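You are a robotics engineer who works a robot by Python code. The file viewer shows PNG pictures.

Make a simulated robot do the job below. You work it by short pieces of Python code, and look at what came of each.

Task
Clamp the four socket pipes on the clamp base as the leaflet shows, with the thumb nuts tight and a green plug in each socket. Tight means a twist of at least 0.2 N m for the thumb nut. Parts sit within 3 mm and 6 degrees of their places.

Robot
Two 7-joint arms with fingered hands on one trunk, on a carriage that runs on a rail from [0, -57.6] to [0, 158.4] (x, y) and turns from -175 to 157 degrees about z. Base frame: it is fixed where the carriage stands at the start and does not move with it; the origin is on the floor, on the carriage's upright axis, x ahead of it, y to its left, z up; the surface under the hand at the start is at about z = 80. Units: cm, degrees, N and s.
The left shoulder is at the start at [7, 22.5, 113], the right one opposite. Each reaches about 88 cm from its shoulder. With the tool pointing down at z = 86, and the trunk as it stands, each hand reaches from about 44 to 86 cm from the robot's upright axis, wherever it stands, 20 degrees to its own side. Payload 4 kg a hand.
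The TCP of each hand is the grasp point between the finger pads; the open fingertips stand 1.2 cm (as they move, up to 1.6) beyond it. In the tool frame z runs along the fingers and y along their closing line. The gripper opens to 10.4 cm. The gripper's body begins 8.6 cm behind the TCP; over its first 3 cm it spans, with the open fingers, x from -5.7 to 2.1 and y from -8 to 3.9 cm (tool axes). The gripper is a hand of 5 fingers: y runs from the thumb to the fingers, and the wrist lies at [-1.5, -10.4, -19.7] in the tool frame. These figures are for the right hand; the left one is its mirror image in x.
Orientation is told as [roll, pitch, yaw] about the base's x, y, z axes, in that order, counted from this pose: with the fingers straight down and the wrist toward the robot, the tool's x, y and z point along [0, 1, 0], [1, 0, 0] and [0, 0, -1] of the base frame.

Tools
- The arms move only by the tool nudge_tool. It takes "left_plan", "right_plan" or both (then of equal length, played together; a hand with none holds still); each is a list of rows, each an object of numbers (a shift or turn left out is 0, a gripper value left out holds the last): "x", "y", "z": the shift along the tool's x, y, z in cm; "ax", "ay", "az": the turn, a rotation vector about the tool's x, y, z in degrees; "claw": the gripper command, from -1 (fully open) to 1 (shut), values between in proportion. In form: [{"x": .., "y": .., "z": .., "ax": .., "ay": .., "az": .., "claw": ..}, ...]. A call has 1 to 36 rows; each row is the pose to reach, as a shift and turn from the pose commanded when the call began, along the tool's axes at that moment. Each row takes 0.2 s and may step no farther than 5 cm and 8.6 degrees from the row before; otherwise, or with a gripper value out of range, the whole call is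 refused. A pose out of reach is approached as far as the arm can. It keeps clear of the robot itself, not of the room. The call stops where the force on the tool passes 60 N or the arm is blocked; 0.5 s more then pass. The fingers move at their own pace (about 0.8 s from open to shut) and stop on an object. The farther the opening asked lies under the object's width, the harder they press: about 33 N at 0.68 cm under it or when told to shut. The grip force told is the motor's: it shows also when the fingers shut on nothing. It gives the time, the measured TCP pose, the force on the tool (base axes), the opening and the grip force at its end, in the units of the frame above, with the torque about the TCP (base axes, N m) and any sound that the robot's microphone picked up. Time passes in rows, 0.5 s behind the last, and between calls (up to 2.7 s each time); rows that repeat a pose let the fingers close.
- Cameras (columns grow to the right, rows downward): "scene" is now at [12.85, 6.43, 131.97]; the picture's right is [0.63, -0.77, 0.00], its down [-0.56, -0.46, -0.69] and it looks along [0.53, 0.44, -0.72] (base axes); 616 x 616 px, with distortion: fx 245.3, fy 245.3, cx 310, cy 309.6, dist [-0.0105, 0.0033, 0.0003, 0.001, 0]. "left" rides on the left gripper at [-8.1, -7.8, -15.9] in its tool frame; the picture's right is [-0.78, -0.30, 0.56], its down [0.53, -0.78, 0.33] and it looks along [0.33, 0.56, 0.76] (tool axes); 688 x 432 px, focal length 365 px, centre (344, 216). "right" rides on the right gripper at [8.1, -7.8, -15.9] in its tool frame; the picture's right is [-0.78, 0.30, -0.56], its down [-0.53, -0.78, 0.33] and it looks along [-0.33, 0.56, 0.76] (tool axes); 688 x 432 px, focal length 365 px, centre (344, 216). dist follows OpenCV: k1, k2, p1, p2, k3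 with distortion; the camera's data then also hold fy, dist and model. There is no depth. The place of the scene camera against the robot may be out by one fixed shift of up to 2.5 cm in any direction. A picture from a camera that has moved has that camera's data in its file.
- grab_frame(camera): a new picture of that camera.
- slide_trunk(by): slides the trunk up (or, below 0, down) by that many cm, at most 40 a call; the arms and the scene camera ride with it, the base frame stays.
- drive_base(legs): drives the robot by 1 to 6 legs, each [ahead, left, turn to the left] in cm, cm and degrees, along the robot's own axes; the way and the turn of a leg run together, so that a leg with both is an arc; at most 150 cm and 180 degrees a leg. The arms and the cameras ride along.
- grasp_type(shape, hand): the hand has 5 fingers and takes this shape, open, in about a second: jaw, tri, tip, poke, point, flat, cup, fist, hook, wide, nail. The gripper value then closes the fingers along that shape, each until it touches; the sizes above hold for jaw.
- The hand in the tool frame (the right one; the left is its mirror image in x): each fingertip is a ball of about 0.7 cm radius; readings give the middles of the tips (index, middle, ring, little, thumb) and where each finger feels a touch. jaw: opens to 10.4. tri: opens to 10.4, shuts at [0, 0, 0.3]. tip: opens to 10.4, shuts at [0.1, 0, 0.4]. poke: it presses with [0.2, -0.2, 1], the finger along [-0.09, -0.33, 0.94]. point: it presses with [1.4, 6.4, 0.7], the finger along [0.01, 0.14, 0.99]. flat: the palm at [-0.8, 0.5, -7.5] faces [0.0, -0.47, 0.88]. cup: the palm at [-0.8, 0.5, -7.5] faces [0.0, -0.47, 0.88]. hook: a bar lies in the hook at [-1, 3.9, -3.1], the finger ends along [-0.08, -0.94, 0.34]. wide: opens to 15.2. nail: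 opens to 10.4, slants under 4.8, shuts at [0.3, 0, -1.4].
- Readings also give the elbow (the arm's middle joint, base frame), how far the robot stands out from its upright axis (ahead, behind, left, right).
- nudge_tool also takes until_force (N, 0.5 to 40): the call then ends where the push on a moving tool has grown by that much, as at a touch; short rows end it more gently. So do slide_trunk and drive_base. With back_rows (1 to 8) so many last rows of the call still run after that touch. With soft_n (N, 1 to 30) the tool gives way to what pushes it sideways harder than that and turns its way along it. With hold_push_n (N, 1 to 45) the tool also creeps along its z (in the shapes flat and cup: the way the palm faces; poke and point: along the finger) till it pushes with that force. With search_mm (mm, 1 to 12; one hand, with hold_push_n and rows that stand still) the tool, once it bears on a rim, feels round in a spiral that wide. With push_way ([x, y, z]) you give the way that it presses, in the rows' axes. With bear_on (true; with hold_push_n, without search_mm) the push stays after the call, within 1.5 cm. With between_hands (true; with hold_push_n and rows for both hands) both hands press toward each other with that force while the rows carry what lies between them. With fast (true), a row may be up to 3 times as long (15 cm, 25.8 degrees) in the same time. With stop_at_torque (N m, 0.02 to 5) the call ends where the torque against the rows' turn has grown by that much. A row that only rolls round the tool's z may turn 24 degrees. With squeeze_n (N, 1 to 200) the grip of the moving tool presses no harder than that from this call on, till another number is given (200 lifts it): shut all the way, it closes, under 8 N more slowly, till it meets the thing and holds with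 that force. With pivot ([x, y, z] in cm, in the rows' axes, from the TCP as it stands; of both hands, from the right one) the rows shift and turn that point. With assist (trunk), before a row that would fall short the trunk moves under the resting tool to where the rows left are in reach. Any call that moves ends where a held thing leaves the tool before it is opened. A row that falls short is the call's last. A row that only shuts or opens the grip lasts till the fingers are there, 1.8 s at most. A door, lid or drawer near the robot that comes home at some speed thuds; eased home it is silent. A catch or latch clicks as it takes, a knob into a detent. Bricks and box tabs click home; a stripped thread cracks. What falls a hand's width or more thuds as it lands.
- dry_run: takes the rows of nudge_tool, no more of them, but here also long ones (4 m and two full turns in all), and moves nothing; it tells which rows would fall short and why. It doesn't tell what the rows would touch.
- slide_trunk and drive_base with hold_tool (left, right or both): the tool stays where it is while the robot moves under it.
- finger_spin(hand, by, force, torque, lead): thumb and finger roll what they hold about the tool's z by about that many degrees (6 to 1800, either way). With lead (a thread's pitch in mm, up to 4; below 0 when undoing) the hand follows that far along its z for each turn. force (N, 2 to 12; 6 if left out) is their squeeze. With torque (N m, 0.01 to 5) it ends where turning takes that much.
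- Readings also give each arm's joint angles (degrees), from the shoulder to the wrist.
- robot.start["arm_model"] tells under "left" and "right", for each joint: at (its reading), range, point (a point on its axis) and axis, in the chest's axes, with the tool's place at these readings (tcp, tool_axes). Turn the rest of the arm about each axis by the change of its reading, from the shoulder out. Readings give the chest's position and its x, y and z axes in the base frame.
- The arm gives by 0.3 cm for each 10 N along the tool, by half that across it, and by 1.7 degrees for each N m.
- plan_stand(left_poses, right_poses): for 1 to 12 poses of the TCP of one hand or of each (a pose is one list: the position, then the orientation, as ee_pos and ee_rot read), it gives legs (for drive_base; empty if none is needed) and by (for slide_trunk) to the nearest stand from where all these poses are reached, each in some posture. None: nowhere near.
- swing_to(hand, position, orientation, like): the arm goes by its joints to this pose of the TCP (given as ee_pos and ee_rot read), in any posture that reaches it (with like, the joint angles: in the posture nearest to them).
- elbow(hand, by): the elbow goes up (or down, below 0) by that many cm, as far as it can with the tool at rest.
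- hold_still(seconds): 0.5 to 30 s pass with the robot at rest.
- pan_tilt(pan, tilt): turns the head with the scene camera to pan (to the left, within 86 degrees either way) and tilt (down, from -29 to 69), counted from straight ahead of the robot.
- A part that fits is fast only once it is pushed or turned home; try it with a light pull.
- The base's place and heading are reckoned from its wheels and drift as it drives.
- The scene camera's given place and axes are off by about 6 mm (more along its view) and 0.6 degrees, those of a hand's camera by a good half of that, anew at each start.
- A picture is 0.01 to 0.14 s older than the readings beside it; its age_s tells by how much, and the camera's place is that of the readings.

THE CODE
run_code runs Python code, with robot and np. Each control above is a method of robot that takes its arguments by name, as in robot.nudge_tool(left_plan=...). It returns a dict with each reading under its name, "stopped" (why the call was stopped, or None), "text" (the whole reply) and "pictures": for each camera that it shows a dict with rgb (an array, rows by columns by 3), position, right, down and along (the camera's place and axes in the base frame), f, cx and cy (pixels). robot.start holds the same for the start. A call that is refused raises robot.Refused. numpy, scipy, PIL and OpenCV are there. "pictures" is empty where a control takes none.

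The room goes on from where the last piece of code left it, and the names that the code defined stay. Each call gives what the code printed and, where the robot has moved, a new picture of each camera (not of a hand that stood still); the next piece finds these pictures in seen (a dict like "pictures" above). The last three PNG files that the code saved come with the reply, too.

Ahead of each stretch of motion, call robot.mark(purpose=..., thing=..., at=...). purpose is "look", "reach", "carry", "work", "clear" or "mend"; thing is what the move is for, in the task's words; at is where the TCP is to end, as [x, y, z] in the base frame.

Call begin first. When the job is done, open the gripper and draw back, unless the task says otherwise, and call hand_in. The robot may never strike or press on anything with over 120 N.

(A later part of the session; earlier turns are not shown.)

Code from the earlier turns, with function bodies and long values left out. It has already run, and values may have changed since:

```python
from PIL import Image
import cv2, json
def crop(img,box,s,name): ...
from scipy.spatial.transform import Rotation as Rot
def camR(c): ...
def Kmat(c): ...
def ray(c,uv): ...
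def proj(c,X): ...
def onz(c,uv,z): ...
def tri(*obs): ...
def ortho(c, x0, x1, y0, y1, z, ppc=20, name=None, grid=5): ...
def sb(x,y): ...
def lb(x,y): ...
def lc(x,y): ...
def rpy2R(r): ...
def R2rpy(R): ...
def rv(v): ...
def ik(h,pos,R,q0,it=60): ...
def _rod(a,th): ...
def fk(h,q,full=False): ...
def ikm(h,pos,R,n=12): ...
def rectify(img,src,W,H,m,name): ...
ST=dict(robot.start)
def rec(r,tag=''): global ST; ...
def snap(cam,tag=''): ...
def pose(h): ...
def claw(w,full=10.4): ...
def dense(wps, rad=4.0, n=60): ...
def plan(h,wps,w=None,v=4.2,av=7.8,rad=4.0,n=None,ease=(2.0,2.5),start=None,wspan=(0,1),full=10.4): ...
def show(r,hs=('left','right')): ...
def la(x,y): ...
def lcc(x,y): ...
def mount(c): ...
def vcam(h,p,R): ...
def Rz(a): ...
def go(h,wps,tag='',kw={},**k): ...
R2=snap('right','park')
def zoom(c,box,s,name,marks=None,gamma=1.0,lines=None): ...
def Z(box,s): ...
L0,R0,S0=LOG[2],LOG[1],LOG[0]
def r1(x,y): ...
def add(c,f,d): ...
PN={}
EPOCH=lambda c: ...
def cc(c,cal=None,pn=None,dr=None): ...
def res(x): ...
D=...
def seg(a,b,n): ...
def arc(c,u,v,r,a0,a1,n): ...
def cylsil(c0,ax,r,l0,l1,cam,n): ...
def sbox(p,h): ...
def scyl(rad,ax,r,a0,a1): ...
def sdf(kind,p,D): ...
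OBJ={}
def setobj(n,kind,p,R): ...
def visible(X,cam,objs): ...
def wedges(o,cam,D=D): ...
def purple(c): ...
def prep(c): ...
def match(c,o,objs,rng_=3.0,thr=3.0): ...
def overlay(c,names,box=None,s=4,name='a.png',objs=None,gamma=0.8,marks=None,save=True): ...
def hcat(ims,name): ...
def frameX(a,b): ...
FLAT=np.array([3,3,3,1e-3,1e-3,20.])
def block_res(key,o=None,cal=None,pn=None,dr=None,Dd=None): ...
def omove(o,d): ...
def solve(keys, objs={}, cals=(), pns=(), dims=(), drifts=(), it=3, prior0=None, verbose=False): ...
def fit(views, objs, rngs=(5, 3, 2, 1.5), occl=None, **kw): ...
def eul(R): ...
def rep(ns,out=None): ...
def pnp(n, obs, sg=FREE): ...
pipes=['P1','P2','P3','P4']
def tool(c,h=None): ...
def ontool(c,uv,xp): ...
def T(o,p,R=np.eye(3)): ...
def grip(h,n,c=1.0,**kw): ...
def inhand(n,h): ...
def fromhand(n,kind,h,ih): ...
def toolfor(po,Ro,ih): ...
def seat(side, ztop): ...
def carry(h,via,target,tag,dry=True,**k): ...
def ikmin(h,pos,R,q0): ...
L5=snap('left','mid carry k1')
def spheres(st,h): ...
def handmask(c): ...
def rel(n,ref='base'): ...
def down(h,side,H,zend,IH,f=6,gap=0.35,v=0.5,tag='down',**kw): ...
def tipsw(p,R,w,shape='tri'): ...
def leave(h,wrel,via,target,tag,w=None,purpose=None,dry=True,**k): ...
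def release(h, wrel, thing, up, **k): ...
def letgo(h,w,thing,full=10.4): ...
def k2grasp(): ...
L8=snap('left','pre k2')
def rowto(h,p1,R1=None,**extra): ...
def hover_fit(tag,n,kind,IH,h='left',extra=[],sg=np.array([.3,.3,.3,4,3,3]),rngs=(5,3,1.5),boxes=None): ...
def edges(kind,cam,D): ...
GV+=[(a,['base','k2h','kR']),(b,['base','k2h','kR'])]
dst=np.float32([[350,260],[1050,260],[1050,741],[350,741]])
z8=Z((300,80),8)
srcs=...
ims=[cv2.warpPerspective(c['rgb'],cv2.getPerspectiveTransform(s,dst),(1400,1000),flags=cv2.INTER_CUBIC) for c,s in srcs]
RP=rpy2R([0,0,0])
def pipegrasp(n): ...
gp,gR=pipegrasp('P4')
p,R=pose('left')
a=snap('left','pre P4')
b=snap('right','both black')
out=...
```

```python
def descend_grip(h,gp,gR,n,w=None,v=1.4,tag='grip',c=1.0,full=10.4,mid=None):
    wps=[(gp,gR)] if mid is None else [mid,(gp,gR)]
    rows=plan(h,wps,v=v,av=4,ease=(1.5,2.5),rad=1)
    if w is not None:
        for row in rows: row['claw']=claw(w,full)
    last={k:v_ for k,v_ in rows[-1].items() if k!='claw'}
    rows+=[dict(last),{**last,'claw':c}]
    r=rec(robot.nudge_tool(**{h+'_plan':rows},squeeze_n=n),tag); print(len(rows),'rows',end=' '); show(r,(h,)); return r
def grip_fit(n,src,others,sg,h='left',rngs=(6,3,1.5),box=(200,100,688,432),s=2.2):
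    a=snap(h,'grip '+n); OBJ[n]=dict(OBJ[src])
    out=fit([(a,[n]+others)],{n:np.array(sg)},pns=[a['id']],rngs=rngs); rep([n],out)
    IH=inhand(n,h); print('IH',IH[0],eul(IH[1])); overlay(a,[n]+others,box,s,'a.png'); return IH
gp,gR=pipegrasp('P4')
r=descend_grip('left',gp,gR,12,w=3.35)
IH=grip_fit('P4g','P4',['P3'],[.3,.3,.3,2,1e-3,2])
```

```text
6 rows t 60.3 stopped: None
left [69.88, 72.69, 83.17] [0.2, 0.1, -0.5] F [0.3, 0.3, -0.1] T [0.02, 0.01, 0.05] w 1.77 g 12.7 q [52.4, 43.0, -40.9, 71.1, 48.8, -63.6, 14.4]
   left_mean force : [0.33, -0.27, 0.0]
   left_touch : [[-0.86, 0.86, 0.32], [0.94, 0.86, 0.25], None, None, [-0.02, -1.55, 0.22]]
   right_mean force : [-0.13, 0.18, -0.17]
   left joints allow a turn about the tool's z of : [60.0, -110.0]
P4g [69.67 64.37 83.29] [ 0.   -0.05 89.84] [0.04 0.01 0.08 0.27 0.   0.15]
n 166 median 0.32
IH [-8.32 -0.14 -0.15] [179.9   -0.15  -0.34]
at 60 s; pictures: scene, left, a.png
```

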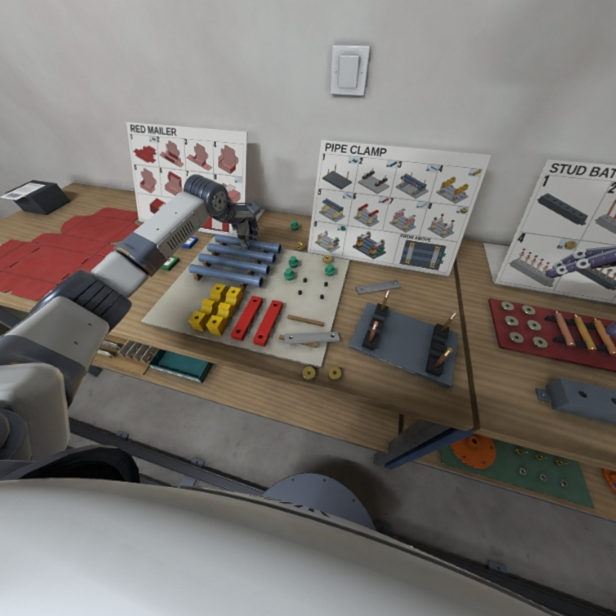

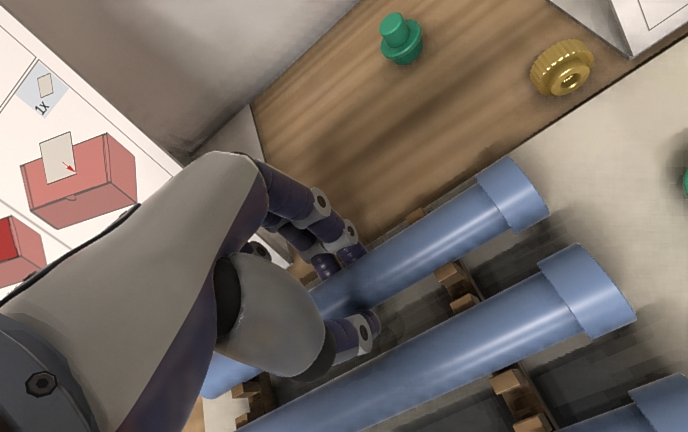

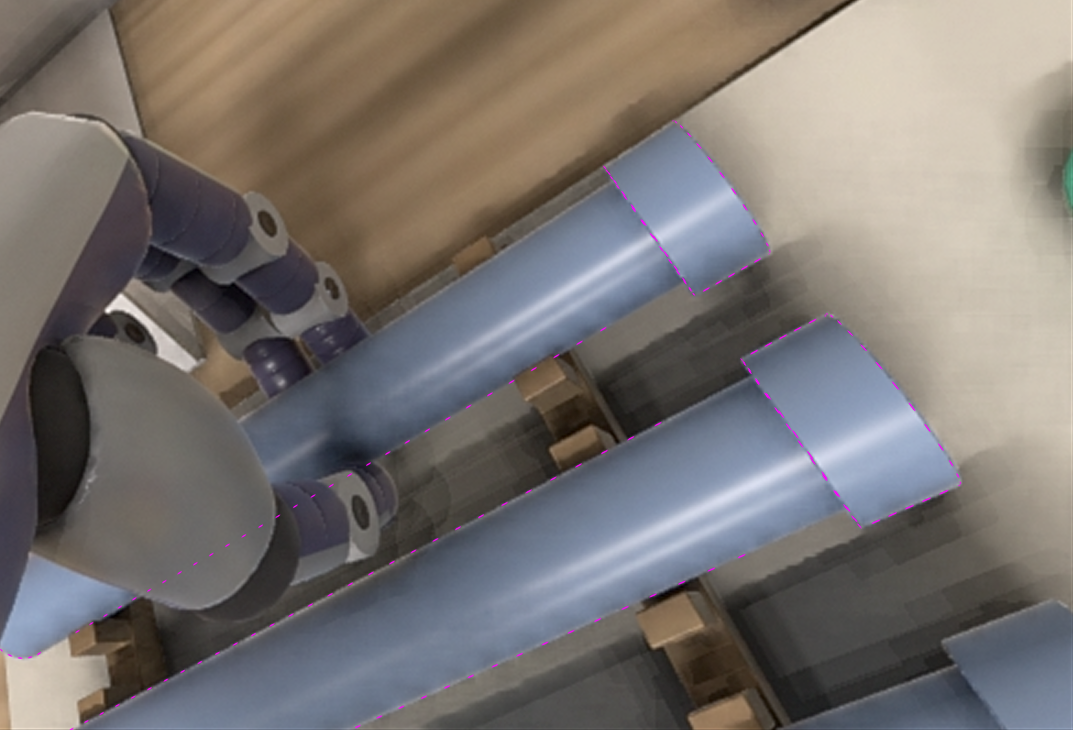

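```python
def pseat(side,zax): return T(OBJ['base'],[side*D['GS'],-8.6,zax],Rz(90))
ZP1=D['Hk']+0.03
def pipe_hover(side,zax,IH,n,extra):
    tp,tR=toolfor(*pseat(side,zax+2.6),IH); p,R=pose('left')
    robot.mark(purpose='carry',thing='socket pipe',at=toolfor(*pseat(side,zax),IH)[0].tolist())
    r=carry('left',[(p+[-0.5,0,10],R),(np.r_[tp[:2],94.0],tR)],(tp,tR),'hover',rad=[0,5,3.0,0],ease=(3,4))
    a=snap('left','hover '+n); b=snap('right','hover '+n); fromhand(n,'pipe','left',IH)
    out=fit([(a,['base',n]+extra),(b,['base',n]+extra)],{n:np.array([.3,.3,.3,2,0.4,2])},pns=[a['id'],b['id']],rngs=(5,3,1.5)); rep([n],out); print('rel',rel(n),PN[a['id']],PN[b['id']])
    hcat([overlay(a,[n,'base']+extra,(330,90,660,400),2.6,save=False,gamma=0.7),overlay(b,[n,'base']+extra,(20,90,270,345),3.1,save=False,gamma=0.7)],'a.png')
    return a,b
a,b=pipe_hover(-1,ZP1,IH,'P4h',['kR','kL'])
```

```text
20 rows t 64.8 stopped: None
left [46.44, 24.89, 86.04] [-0.1, 0.2, -10.6] F [-0.2, -0.1, -0.1] T [0.01, 0.01, 0.03] w 1.69 g 12.1 q [68.8, 7.2, -83.7, 107.5, 33.9, -95.4, 81.9]
   left_touch : [[-0.87, 0.93, 0.32], [0.94, 1.06, 0.17], None, None, [-0.01, -1.46, 0.17]]
   left joints allow a turn about the tool's z of : [230.0, -100.0]
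P4h [44.53 16.74 86.25] [ 0.03  0.66 78.93] [0.02 0.01 0.05 0.31 0.4  0.1 ]
n 870 median 0.33
rel (array([-2.08, -8.68,  4.83]), array([ 0.03,  0.66, 89.23])) [-0.03 -0.   -0.08  0.    0.04  0.03] [ 0.    0.02 -0.02  0.01 -0.01 -0.01]
at 65 s; pictures: scene, left, a.png
```

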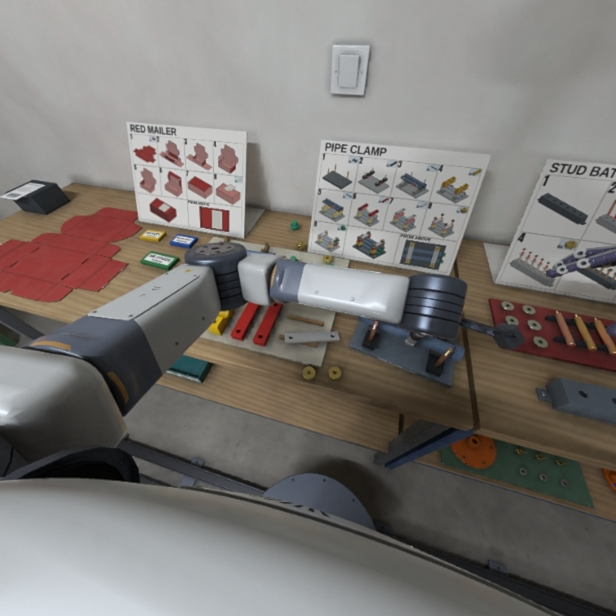

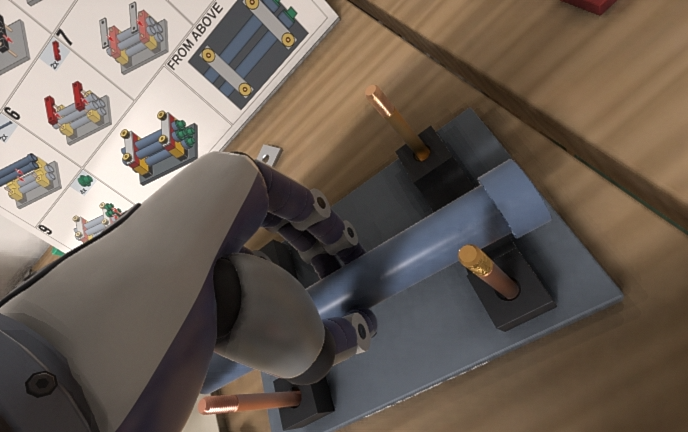

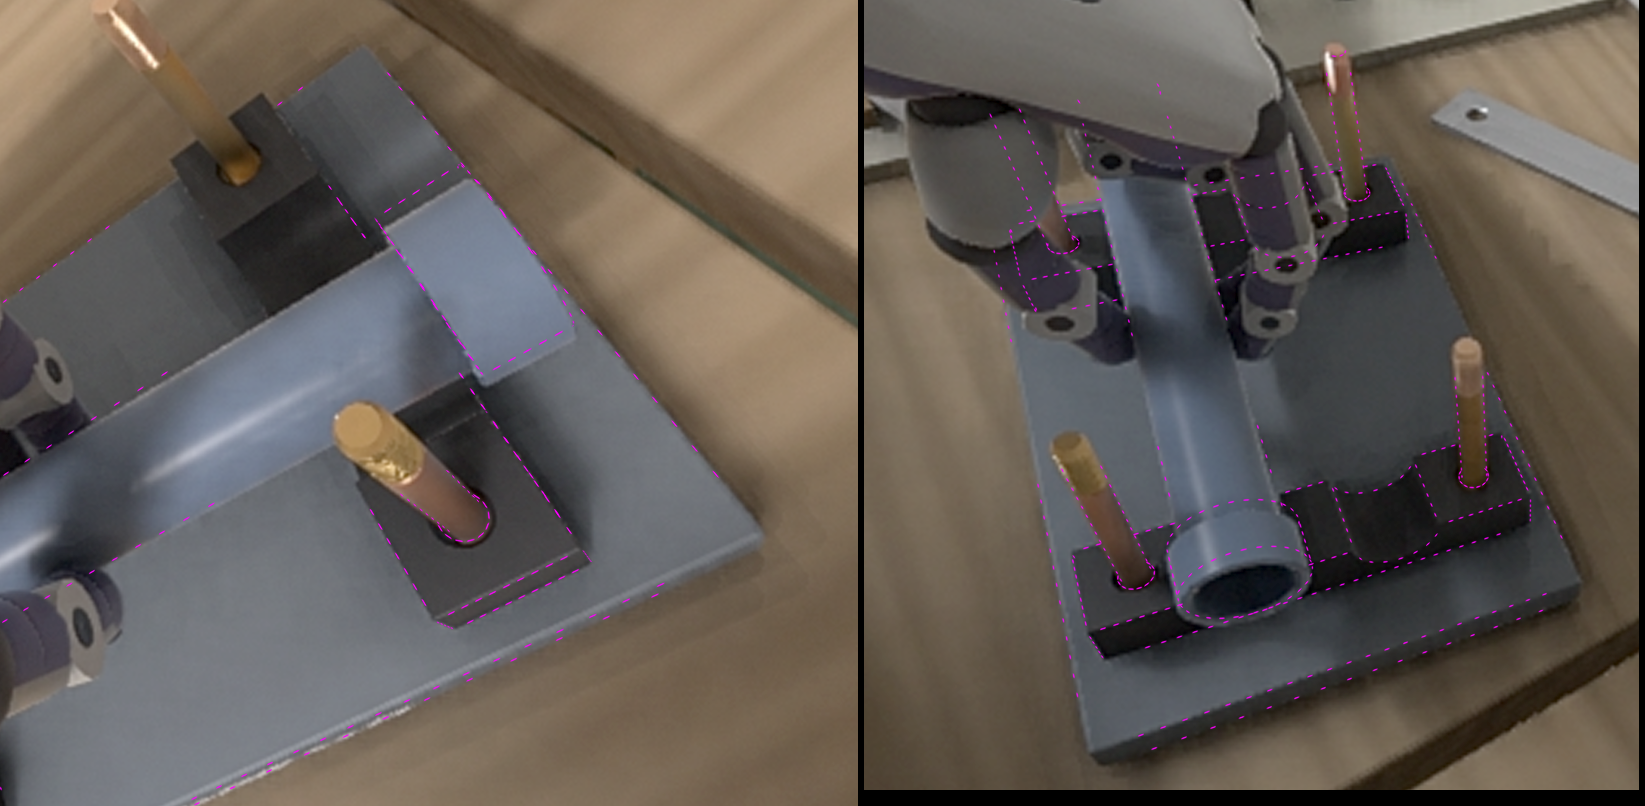

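```python
_ov0=overlay if '_ov0' not in globals() else _ov0
def overlay(c,names,*a_,**k_): 
    k_.setdefault('objs',{n:OBJ[n] for n in names}); return _ov0(c,names,*a_,**k_)
OBJ['P4h']['p']=OBJ['P4h']['p']+[-0.15,0,0]
out=fit([(a,['base','P4h','kR','kL']),(b,['base','P4h','kR','kL'])],{'P4h':np.array([.4,.4,.4,3,0.4,3])},pns=[a['id'],b['id']],rngs=(6,4,2.5,1.5)); rep(['P4h'],out); print('rel',rel('P4h'),PN[a['id']],PN[b['id']])
hcat([overlay(a,['P4h','base','kR','kL'],(330,90,660,400),2.6,save=False,gamma=0.7),overlay(b,['P4h','base','kR','kL'],(20,90,270,345),3.1,save=False,gamma=0.7)],'a.png')
print(inhand('P4h','left')[0],eul(inhand('P4h','left')[1]))
```

```text
P4h [44.46 16.78 85.88] [ 0.51 -1.77 78.44] [0.01 0.01 0.03 0.29 0.4  0.09]
n 897 median 0.3
rel (array([-2.16, -8.66,  4.46]), array([ 0.51, -1.77, 88.74])) [-0.04 -0.01 -0.09  0.02  0.02  0.03] [ 0.01  0.03 -0.02  0.01 -0.   -0.02]
[-8.34 -0.46  0.18] [-179.69    1.88    0.95]
at 65 s; pictures: a.png
```

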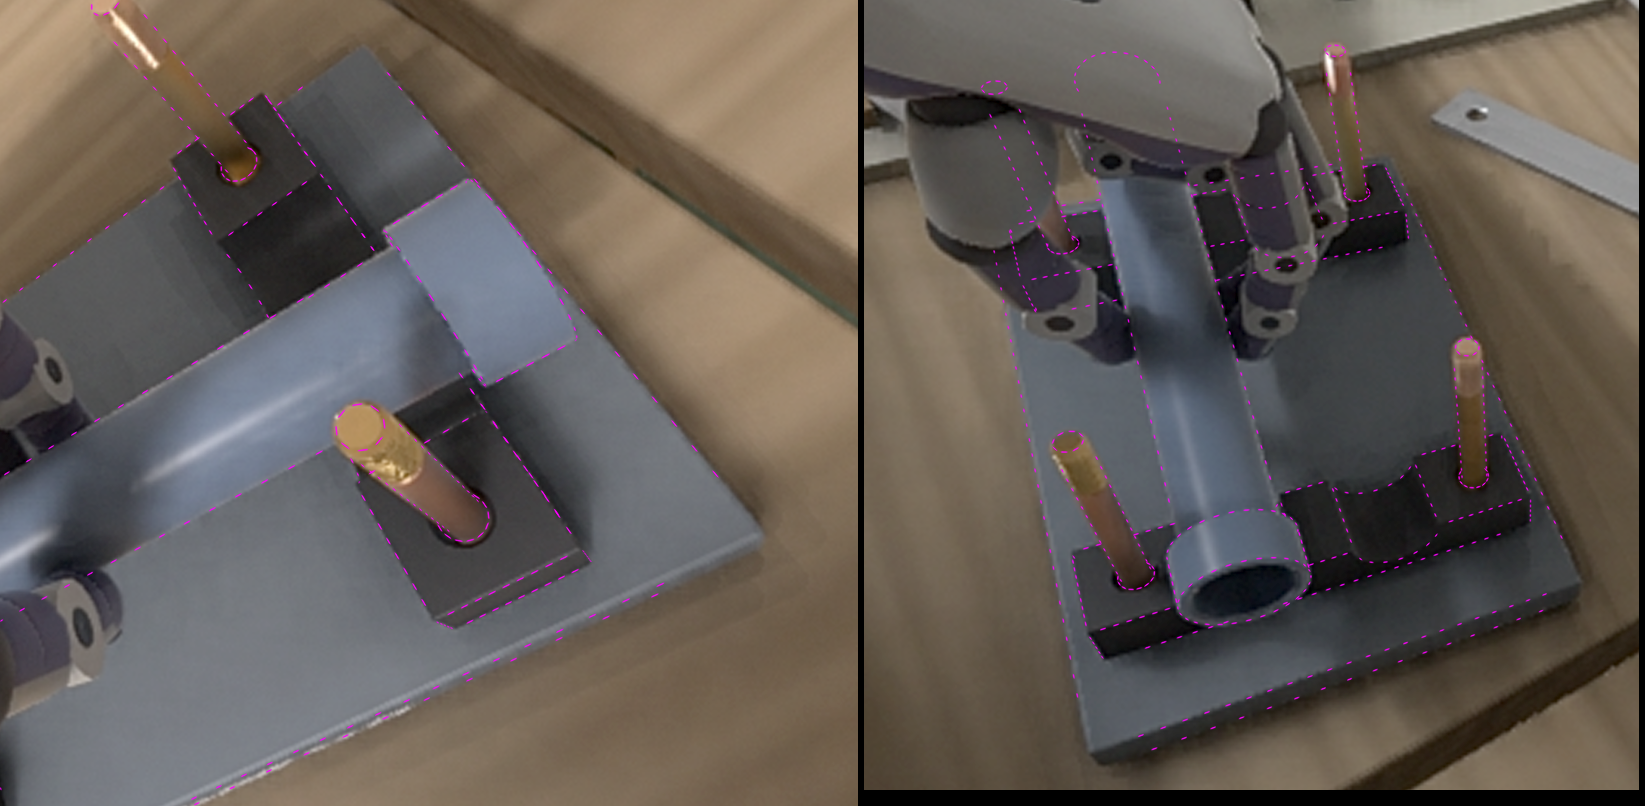

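```python
def pipe_down(n,side,zax,f=4):
    o=OBJ[n]; po,Ro=pseat(side,zax-0.12); p,R=pose('left')
    ax=np.cross(o['R'][:,0],Ro[:,0]); dR=Rot.from_rotvec(ax).as_matrix()
    R1=dR@R; p1=po+dR@(p-o['p'])
    rows=plan('left',[(p1+[0,0,1.9],R1),(p1,R1)],v=0.48,av=1.2,rad=0.3,ease=(1,2.5))
    r=rec(robot.nudge_tool(left_plan=rows,until_force=f)); print(len(rows),'rows; target',p1,R2rpy(R1)); show(r,('left',))
    a=snap('left','seat '+n); b=snap('right','seat '+n); m=n[:-1]+'s'; setobj(m,'pipe',*pseat(side,zax))
    return a,b,m
def pipe_check(a,b,m,extra):
    out=fit([(a,['base',m]+extra),(b,['base',m]+extra)],{m:np.array([.3,.3,.2,1,0.1,1])},pns=[a['id'],b['id']],rngs=(5,3,1.5)); print('rel',rel(m),out[1:])
    hcat([overlay(a,[m,'base']+extra,(330,90,660,400),2.4,save=False,gamma=0.7),overlay(b,[m,'base']+extra,(20,90,270,345),2.9,save=False,gamma=0.7)],'a.png')
a,b,m=pipe_down('P4h',-1,ZP1); pipe_check(a,b,m,['kR','kL'])
```

```text
8 rows; target [46.41 24.96 82.94] [-1.87  0.21 -9.34]
t 66.8 stopped: None
left [46.39, 24.96, 83.03] [-2.1, 0.0, -8.9] F [-0.6, 0.1, 2.7] T [0.03, 0.02, -0.01] w 1.61 g 12.8 q [66.3, 8.2, -86.2, 106.6, 30.6, -92.0, 84.9]
   left_touch : [[-0.86, 0.75, 0.12], [0.87, 0.9, 0.14], None, None, [0.06, -1.48, 0.15]]
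   left joints allow a turn about the tool's z of : [230.0, -100.0]
rel (array([-2.09, -8.68,  1.82]), array([ 0.02, -0.09, 89.58])) (861, 0.3360935154514463)
at 67 s; pictures: scene, left, a.png
```

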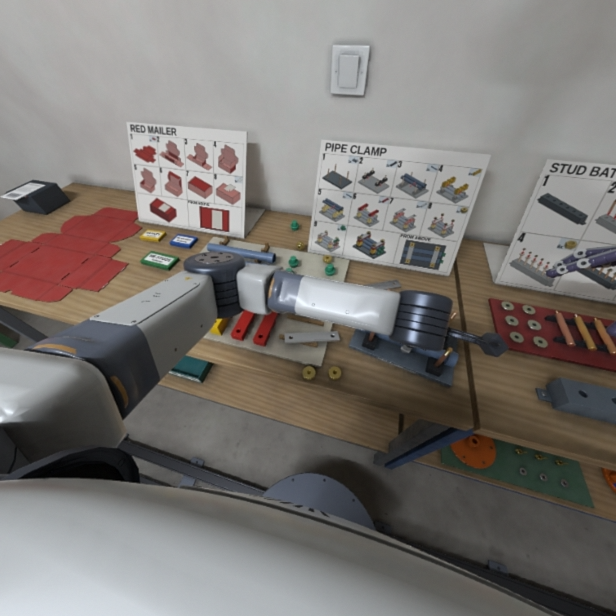

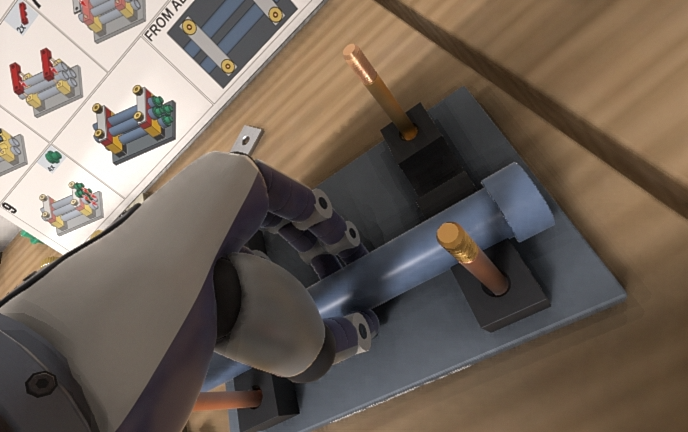

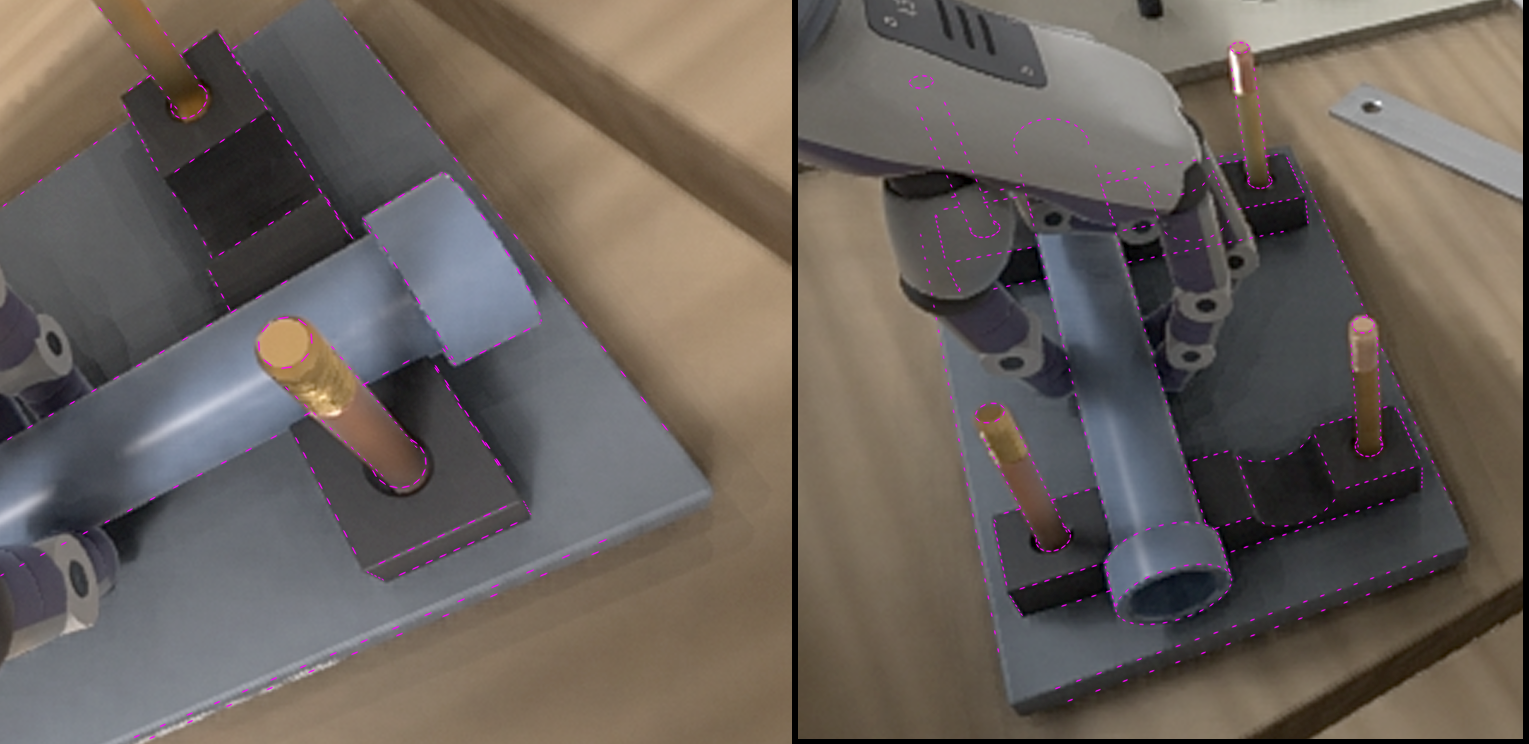

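```python
def fetch_pipe(n,others,wrel=3.3,lift=10.5):
    letgo('left',wrel,'socket pipe')
    gp,gR=pipegrasp(n)
    robot.mark(purpose='reach',thing='socket pipe',at=gp.tolist())
    p,R=pose('left')
    r=carry('left',[(np.r_[p[:2],93.8],R),(gp+[-2,-4,10.5],gR)],(gp+[0,0,3.2],gR),'pre '+n,rad=[0,3,7,0],ease=(4,4))
    a=snap('left','pre '+n); b=snap('right','pre '+n); o0=dict(OBJ[n])
    out=fit([(a,[n]+others)],{n:np.array([.2,.2,0.02,1e-3,1e-3,0.5])},pns=[a['id']],rngs=(5,3,1.5)); rep([n],out); print(PN[a['id']])
    assert np.linalg.norm(OBJ[n]['p']-o0['p'])<0.35
    gp,gR=pipegrasp(n)
    r=descend_grip('left',gp,gR,12,w=3.3 if abs(ST['left_width']-3.3)>0.3 else None)
    return b
b=fetch_pipe('P3',['P2'])
out=fit([(b,['base','P4s','kR','kL'])],{'P4s':np.array([.2,.2,.05,.3,0.1,.5])},pns=[b['id']],rngs=(4,2,1.5)); print(rel('P4s'))
IH=grip_fit('P3g','P3',['P2'],[.3,.3,.1,2,1e-3,2])
```

```text
t 68.3 stopped: None
left [46.39, 25.09, 83.06] [-2.1, 0.0, -9.0] F [0.4, 0.0, -0.1] T [0.0, 0.0, -0.01] w 3.24 g 0.1 q [66.2, 8.3, -86.3, 106.6, 30.6, -91.9, 84.9]
   left_mean force : [-0.11, 0.16, 0.92]
   right_mean force : [0.07, 0.0, 0.08]
   left joints allow a turn about the tool's z of : [230.0, -100.0]
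19 rows t 72.6 stopped: None
left [65.18, 72.61, 86.7] [0.3, 0.0, -0.1] F [-0.2, -0.6, 0.5] T [0.0, -0.02, 0.0] w 3.25 g 0.1 q [66.7, 58.5, -67.7, 86.1, 60.6, -58.3, 29.3]
   left joints allow a turn about the tool's z of : [90.0, -140.0]
P3 [64.93 64.38 83.19] [-0.    0.   89.96] [0.02 0.01 0.02 0.   0.   0.1 ]
n 192 median 0.26
[ 0.07 -0.01 -0.01  0.   -0.1   0.04]
6 rows t 74.5 stopped: None
left [64.84, 72.67, 83.42] [-0.1, 0.1, -0.2] F [-1.0, 0.3, -0.6] T [-0.01, -0.02, -0.03] w 2.05 g 11.6 q [64.1, 58.6, -69.7, 85.3, 59.2, -53.7, 30.7]
   left_mean force : [-0.16, 0.33, -0.07]
   left_touch : [[-0.9, 1.2, 0.31], [0.87, 1.23, 0.22], None, None, [-0.03, -1.31, 0.18]]
   right_mean force : [-0.12, 0.48, -0.02]
   left joints allow a turn about the tool's z of : [90.0, -140.0]
(array([-2.05, -8.7 ,  1.82]), array([-0.02,  0.11, 89.59]))
P3g [64.91 64.38 83.17] [-0.   -0.33 90.24] [0.03 0.01 0.06 0.27 0.   0.13]
n 163 median 0.31
IH [-8.29  0.1   0.27] [179.9    0.43  -0.44]
at 75 s; pictures: scene, left, a.png
```

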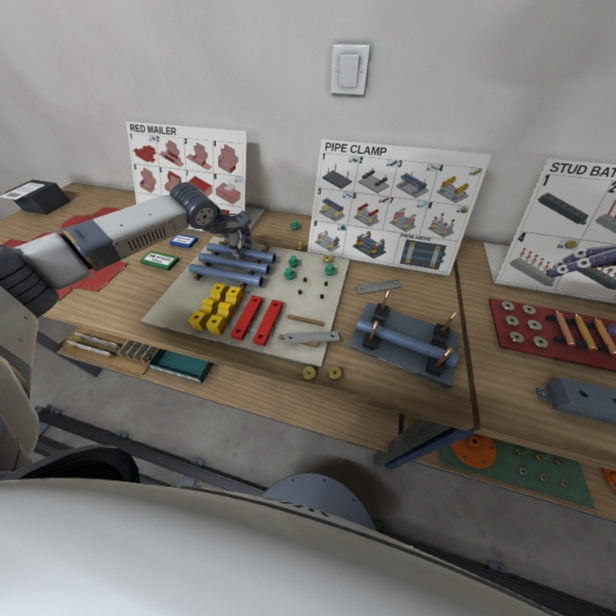

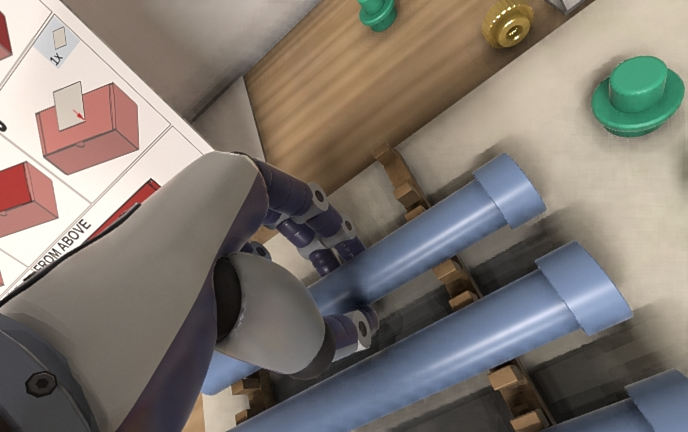

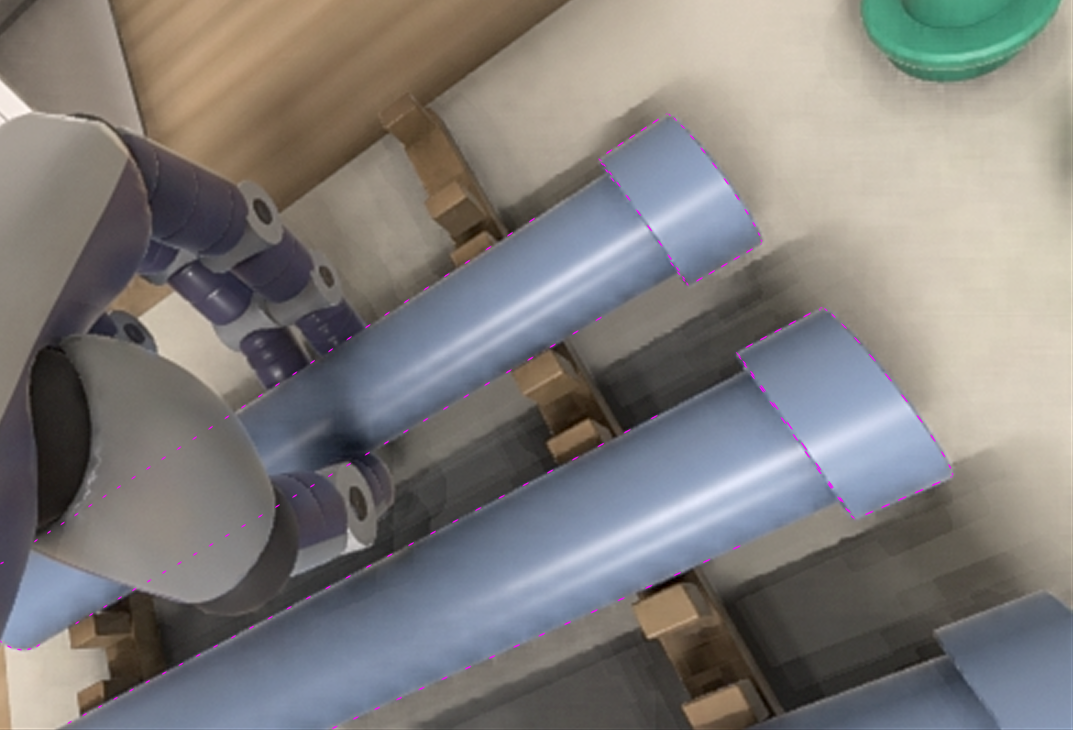

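```python
ROLL=0
def pseat(side,zax): return T(OBJ['base'],[side*D['GS'],-8.56,zax],Rz(90)@rv([ROLL,0,0]))
def pipe_hover(side,zax,IH,n,extra):
    tp,tR=toolfor(*pseat(side,zax+2.6),IH); p,R=pose('left')
    robot.mark(purpose='carry',thing='socket pipe',at=toolfor(*pseat(side,zax),IH)[0].tolist())
    r=carry('left',[(p+[-0.5,0,10],R),(np.r_[tp[:2],94.3],tR)],(tp,tR),'hover',rad=[0,5,3.0,0],ease=(3,4))
    a=snap('left','hover '+n); b=snap('right','hover '+n); fromhand(n,'pipe','left',IH)
    for k in range(2): out=fit([(a,['base',n]+extra),(b,['base',n]+extra)],{n:np.array([.4,.4,.4,3,0.4,3])},pns=[a['id'],b['id']],rngs=(7,4,2.5,1.5))
    rep([n],out); print('rel',rel(n),PN[a['id']],PN[b['id']])
    hcat([overlay(a,[n,'base']+extra,(330,90,660,400),2.4,save=False,gamma=0.7),overlay(b,[n,'base']+extra,(20,90,270,345),2.9,save=False,gamma=0.7)],'a.png')
    return a,b
ROLL=12; ZP1=1.8
a,b=pipe_hover(1,ZP1,IH,'P3h',['kR','kL','P4s'])
```

```text
19 rows t 78.7 stopped: None
left [50.08, 24.24, 85.94] [-0.7, 11.9, -10.5] F [0.8, -0.1, -0.5] T [0.03, -0.01, -0.02] w 2.09 g 12.7 q [73.0, 4.7, -81.4, 92.0, 49.4, -89.7, 73.0]
   left_touch : [[-0.86, 1.23, 0.21], [0.86, 1.13, 0.19], None, None, [-0.04, -1.2, 0.14]]
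   left joints allow a turn about the tool's z of : [140.0, -80.0]
P3h [48.51 16.   86.12] [11.76  0.41 79.18] [0.01 0.01 0.03 0.31 0.4  0.1 ]
n 943 median 0.32
rel (array([ 1.97, -8.7 ,  4.71]), array([11.76,  0.41, 89.47])) [ 0.08 -0.07 -0.07 -0.04 -0.06  0.08] [ 0.02  0.   -0.01 -0.01 -0.05  0.05]
at 79 s; pictures: scene, left, a.png
```

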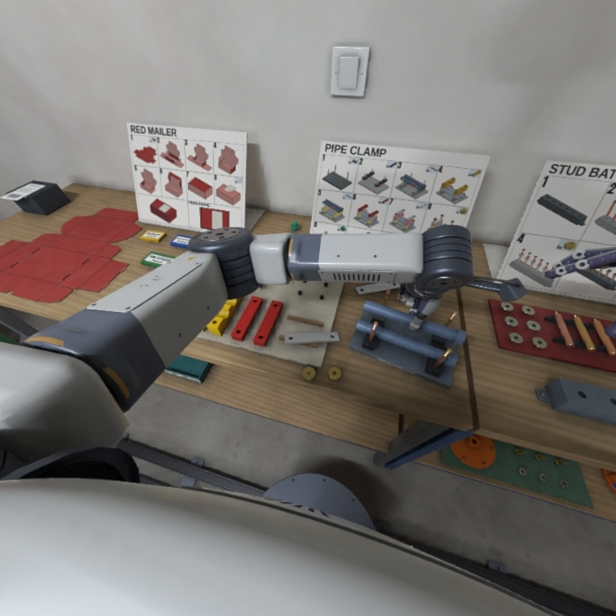

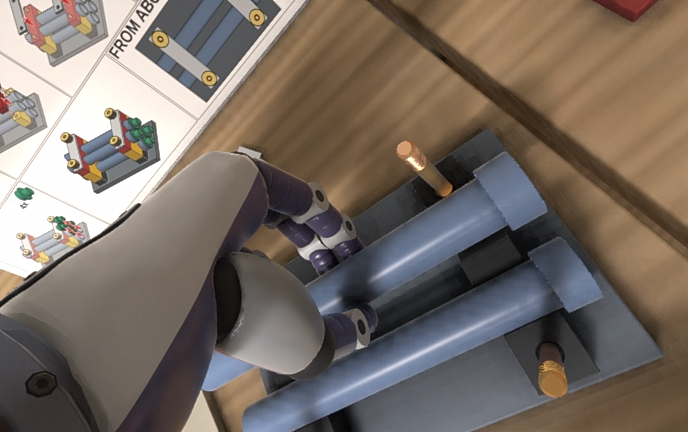

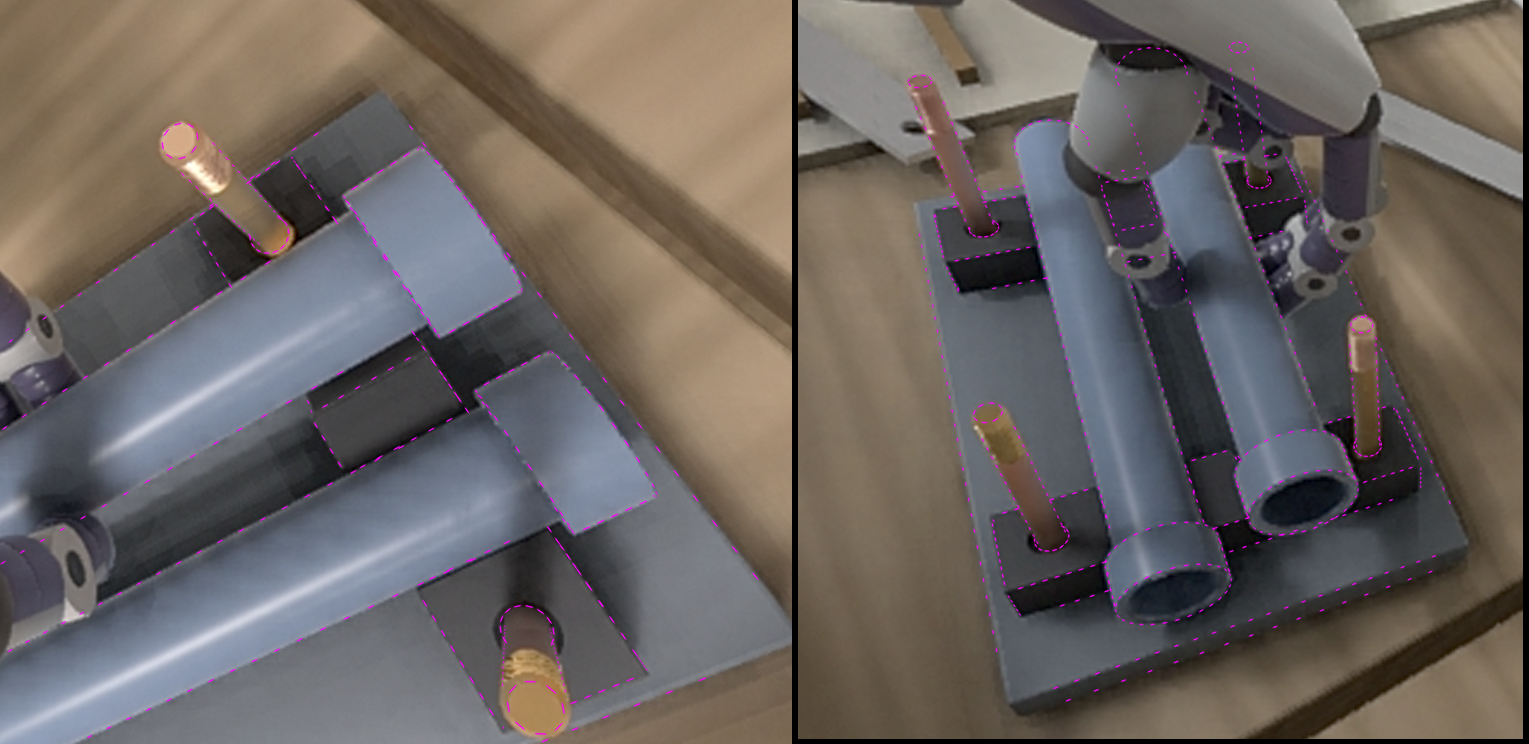

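```python
a,b,m=pipe_down('P3h',1,ZP1); pipe_check(a,b,m,['kR','kL','P4s']); print(ST['left_fingertips'])
```

```text
8 rows; target [50.07 24.39 82.97] [-0.28 11.9  -9.89]
t 80.6 stopped: None
left [50.09, 24.41, 83.14] [-0.3, 12.1, -10.0] F [0.3, -1.2, 0.4] T [0.01, 0.01, -0.04] w 2.09 g 12.0 q [70.6, 4.6, -83.2, 90.7, 46.9, -87.8, 73.3]
   left_touch : [[-0.91, 1.25, 0.21], [0.96, 1.19, 0.16], None, None, [0.03, -1.22, 0.13]]
   left joints allow a turn about the tool's z of : [140.0, -80.0]
rel (array([ 1.98, -8.59,  1.84]), array([12.03, -0.15, 89.88])) (810, 0.3757223636252033)
[[-0.87, 1.65, 0.25], [0.95, 1.6, 0.35], [2.53, -0.35, -6.45], [3.7, -0.57, -7.04], [-0.1, -1.77, 0.33]]
at 81 s; pictures: scene, left, a.png
```

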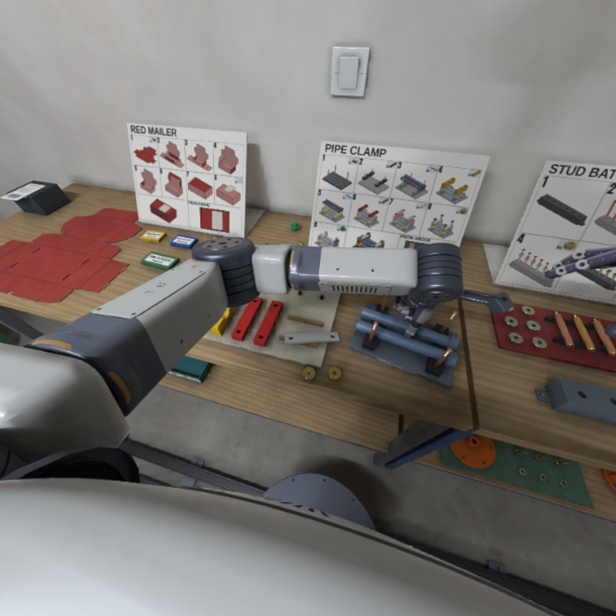

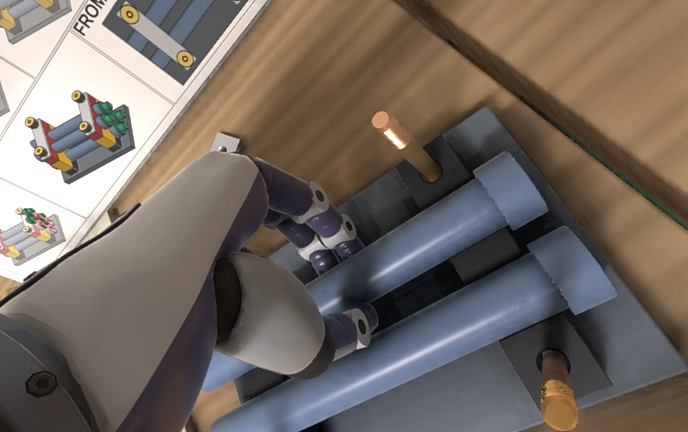

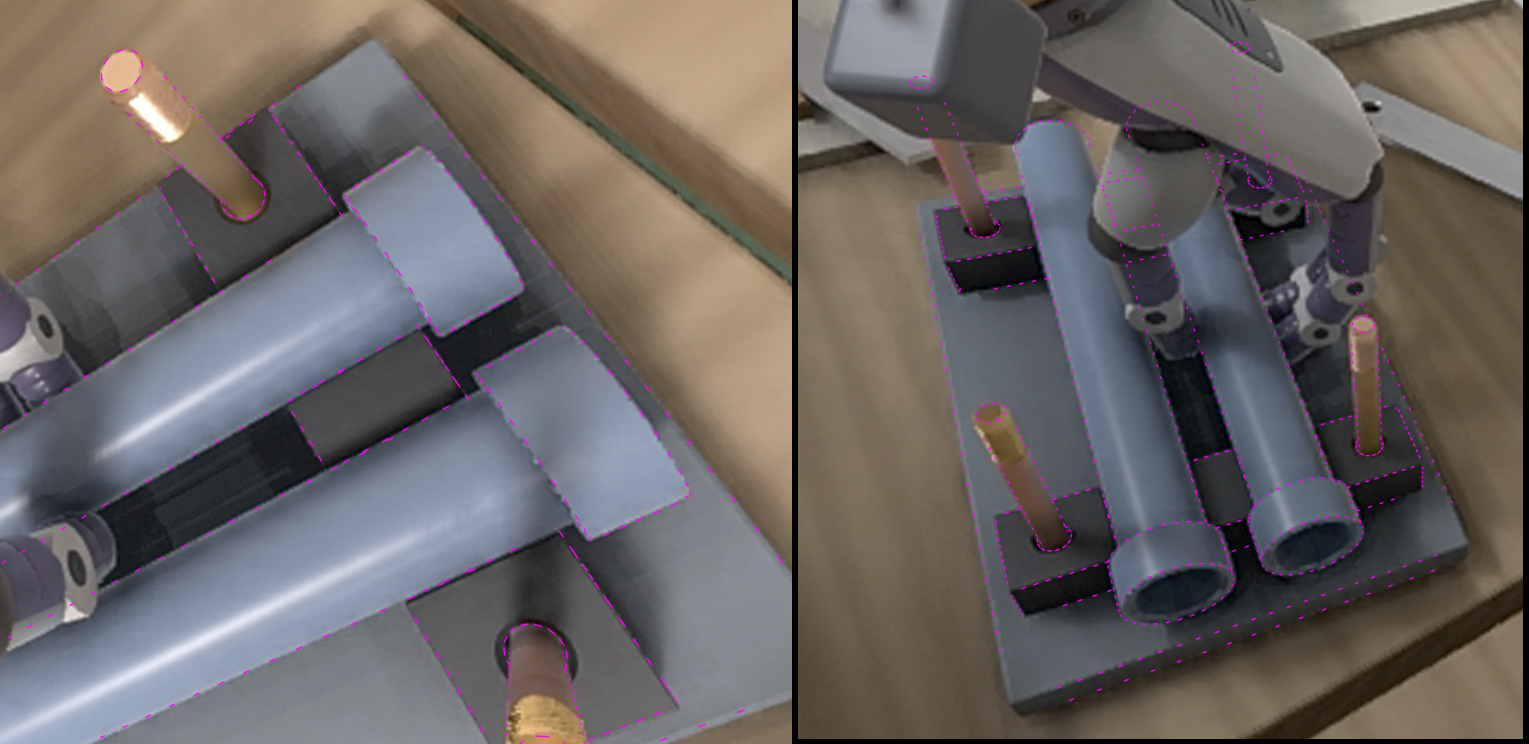

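```python
letgo('left',2.9,'socket pipe')
def ygrasp(n,roll=6,dy=-0.12): return T(OBJ[n],[-0.12,dy,-0.55],rv([roll,0,0])@rv([0,-4,0])@rpy2R([0,0,-90]))
gp,gR=ygrasp('y2')
robot.mark(purpose='reach',thing='yellow saddle',at=gp.tolist())
p,R=pose('left')
rows=plan('left',[(np.r_[p[:2],93.8],R),(gp+[0,-3,10],gR),(gp+[0,0,3.2],gR)],rad=[0,3,6,0],ease=(4,4))
for row in rows[6:]: row['claw']=claw(3.35)
t=robot.dry_run(left_plan=rows)['text']; assert t.startswith('every'),t
r=rec(robot.nudge_tool(left_plan=rows)); show(r,('left',))
a=snap('left','pre y2'); b=snap('right','two pipes')
sg=np.array([.2,.2,.05,.3,0.1,.5])
out=fit([(b,['base','P4s','P3s','kR','kL'])],{'P4s':sg,'P3s':sg,'kR':np.array([.1,.1,.02,.01,.01,.5])},pns=[b['id']],rngs=(4,2,1.5)); print(rel('P4s'),rel('P3s'),rel('kR'))
sg=np.array([.2,.2,.03,1e-3,1e-3,1])
out=fit([(a,['y2','y1b','r1','r2'])],{'y2':sg,'y1b':sg},pns=[a['id']],rngs=(5,3,1.5)); rep(['y2','y1b'],out); print(PN[a['id']])
hcat([overlay(a,['y2','y1b','r1','r2'],(280,90,600,430),2.3,save=False),overlay(b,['base','P4s','P3s','kR','kL'],(20,90,270,345),2.9,save=False)],'a.png')
```

```text
t 81.8 stopped: None
left [50.02, 24.56, 82.99] [-0.3, 12.2, -10.0] F [1.4, -0.5, -0.2] T [0.0, 0.0, 0.02] w 2.81 g 0.0 q [70.6, 4.6, -83.2, 90.6, 46.9, -87.8, 73.3]
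   left_mean force : [0.21, -0.36, 0.97]
   left_touch : [None, None, None, None, [-0.3, -2.59, 0.38]]
   right_mean force : [-0.21, 0.1, -0.14]
   left joints allow a turn about the tool's z of : [140.0, -80.0]
t 86.1 stopped: None
left [44.26, 67.41, 87.47] [4.3, 6.3, -90.0] F [0.2, -0.4, 0.0] T [0.02, 0.02, 0.01] w 3.27 g 0.0 q [56.8, 75.9, -60.8, 108.9, 107.3, -71.2, -65.2]
   left joints allow a turn about the tool's z of : [140.0, -190.0]
(array([-2.04, -8.7 ,  1.83]), array([-0.02,  0.15, 90.03])) (array([ 1.94, -8.62,  1.84]), array([12.  ,  0.03, 89.97])) (array([-0.05, -6.95,  1.78]), array([0.  , 0.  , 0.17]))
y2 [44.16 67.55 84.58] [-0.   -0.    0.04] [0.02 0.02 0.03 0.   0.   0.14]
y1b [44.16 72.04 84.61] [ 0.   -0.   -1.63] [0.02 0.01 0.02 0.   0.   0.1 ]
n 485 median 0.15
[ 0.07  0.01 -0.02  0.01 -0.04  0.05]
at 86 s; pictures: scene, left, a.png
```

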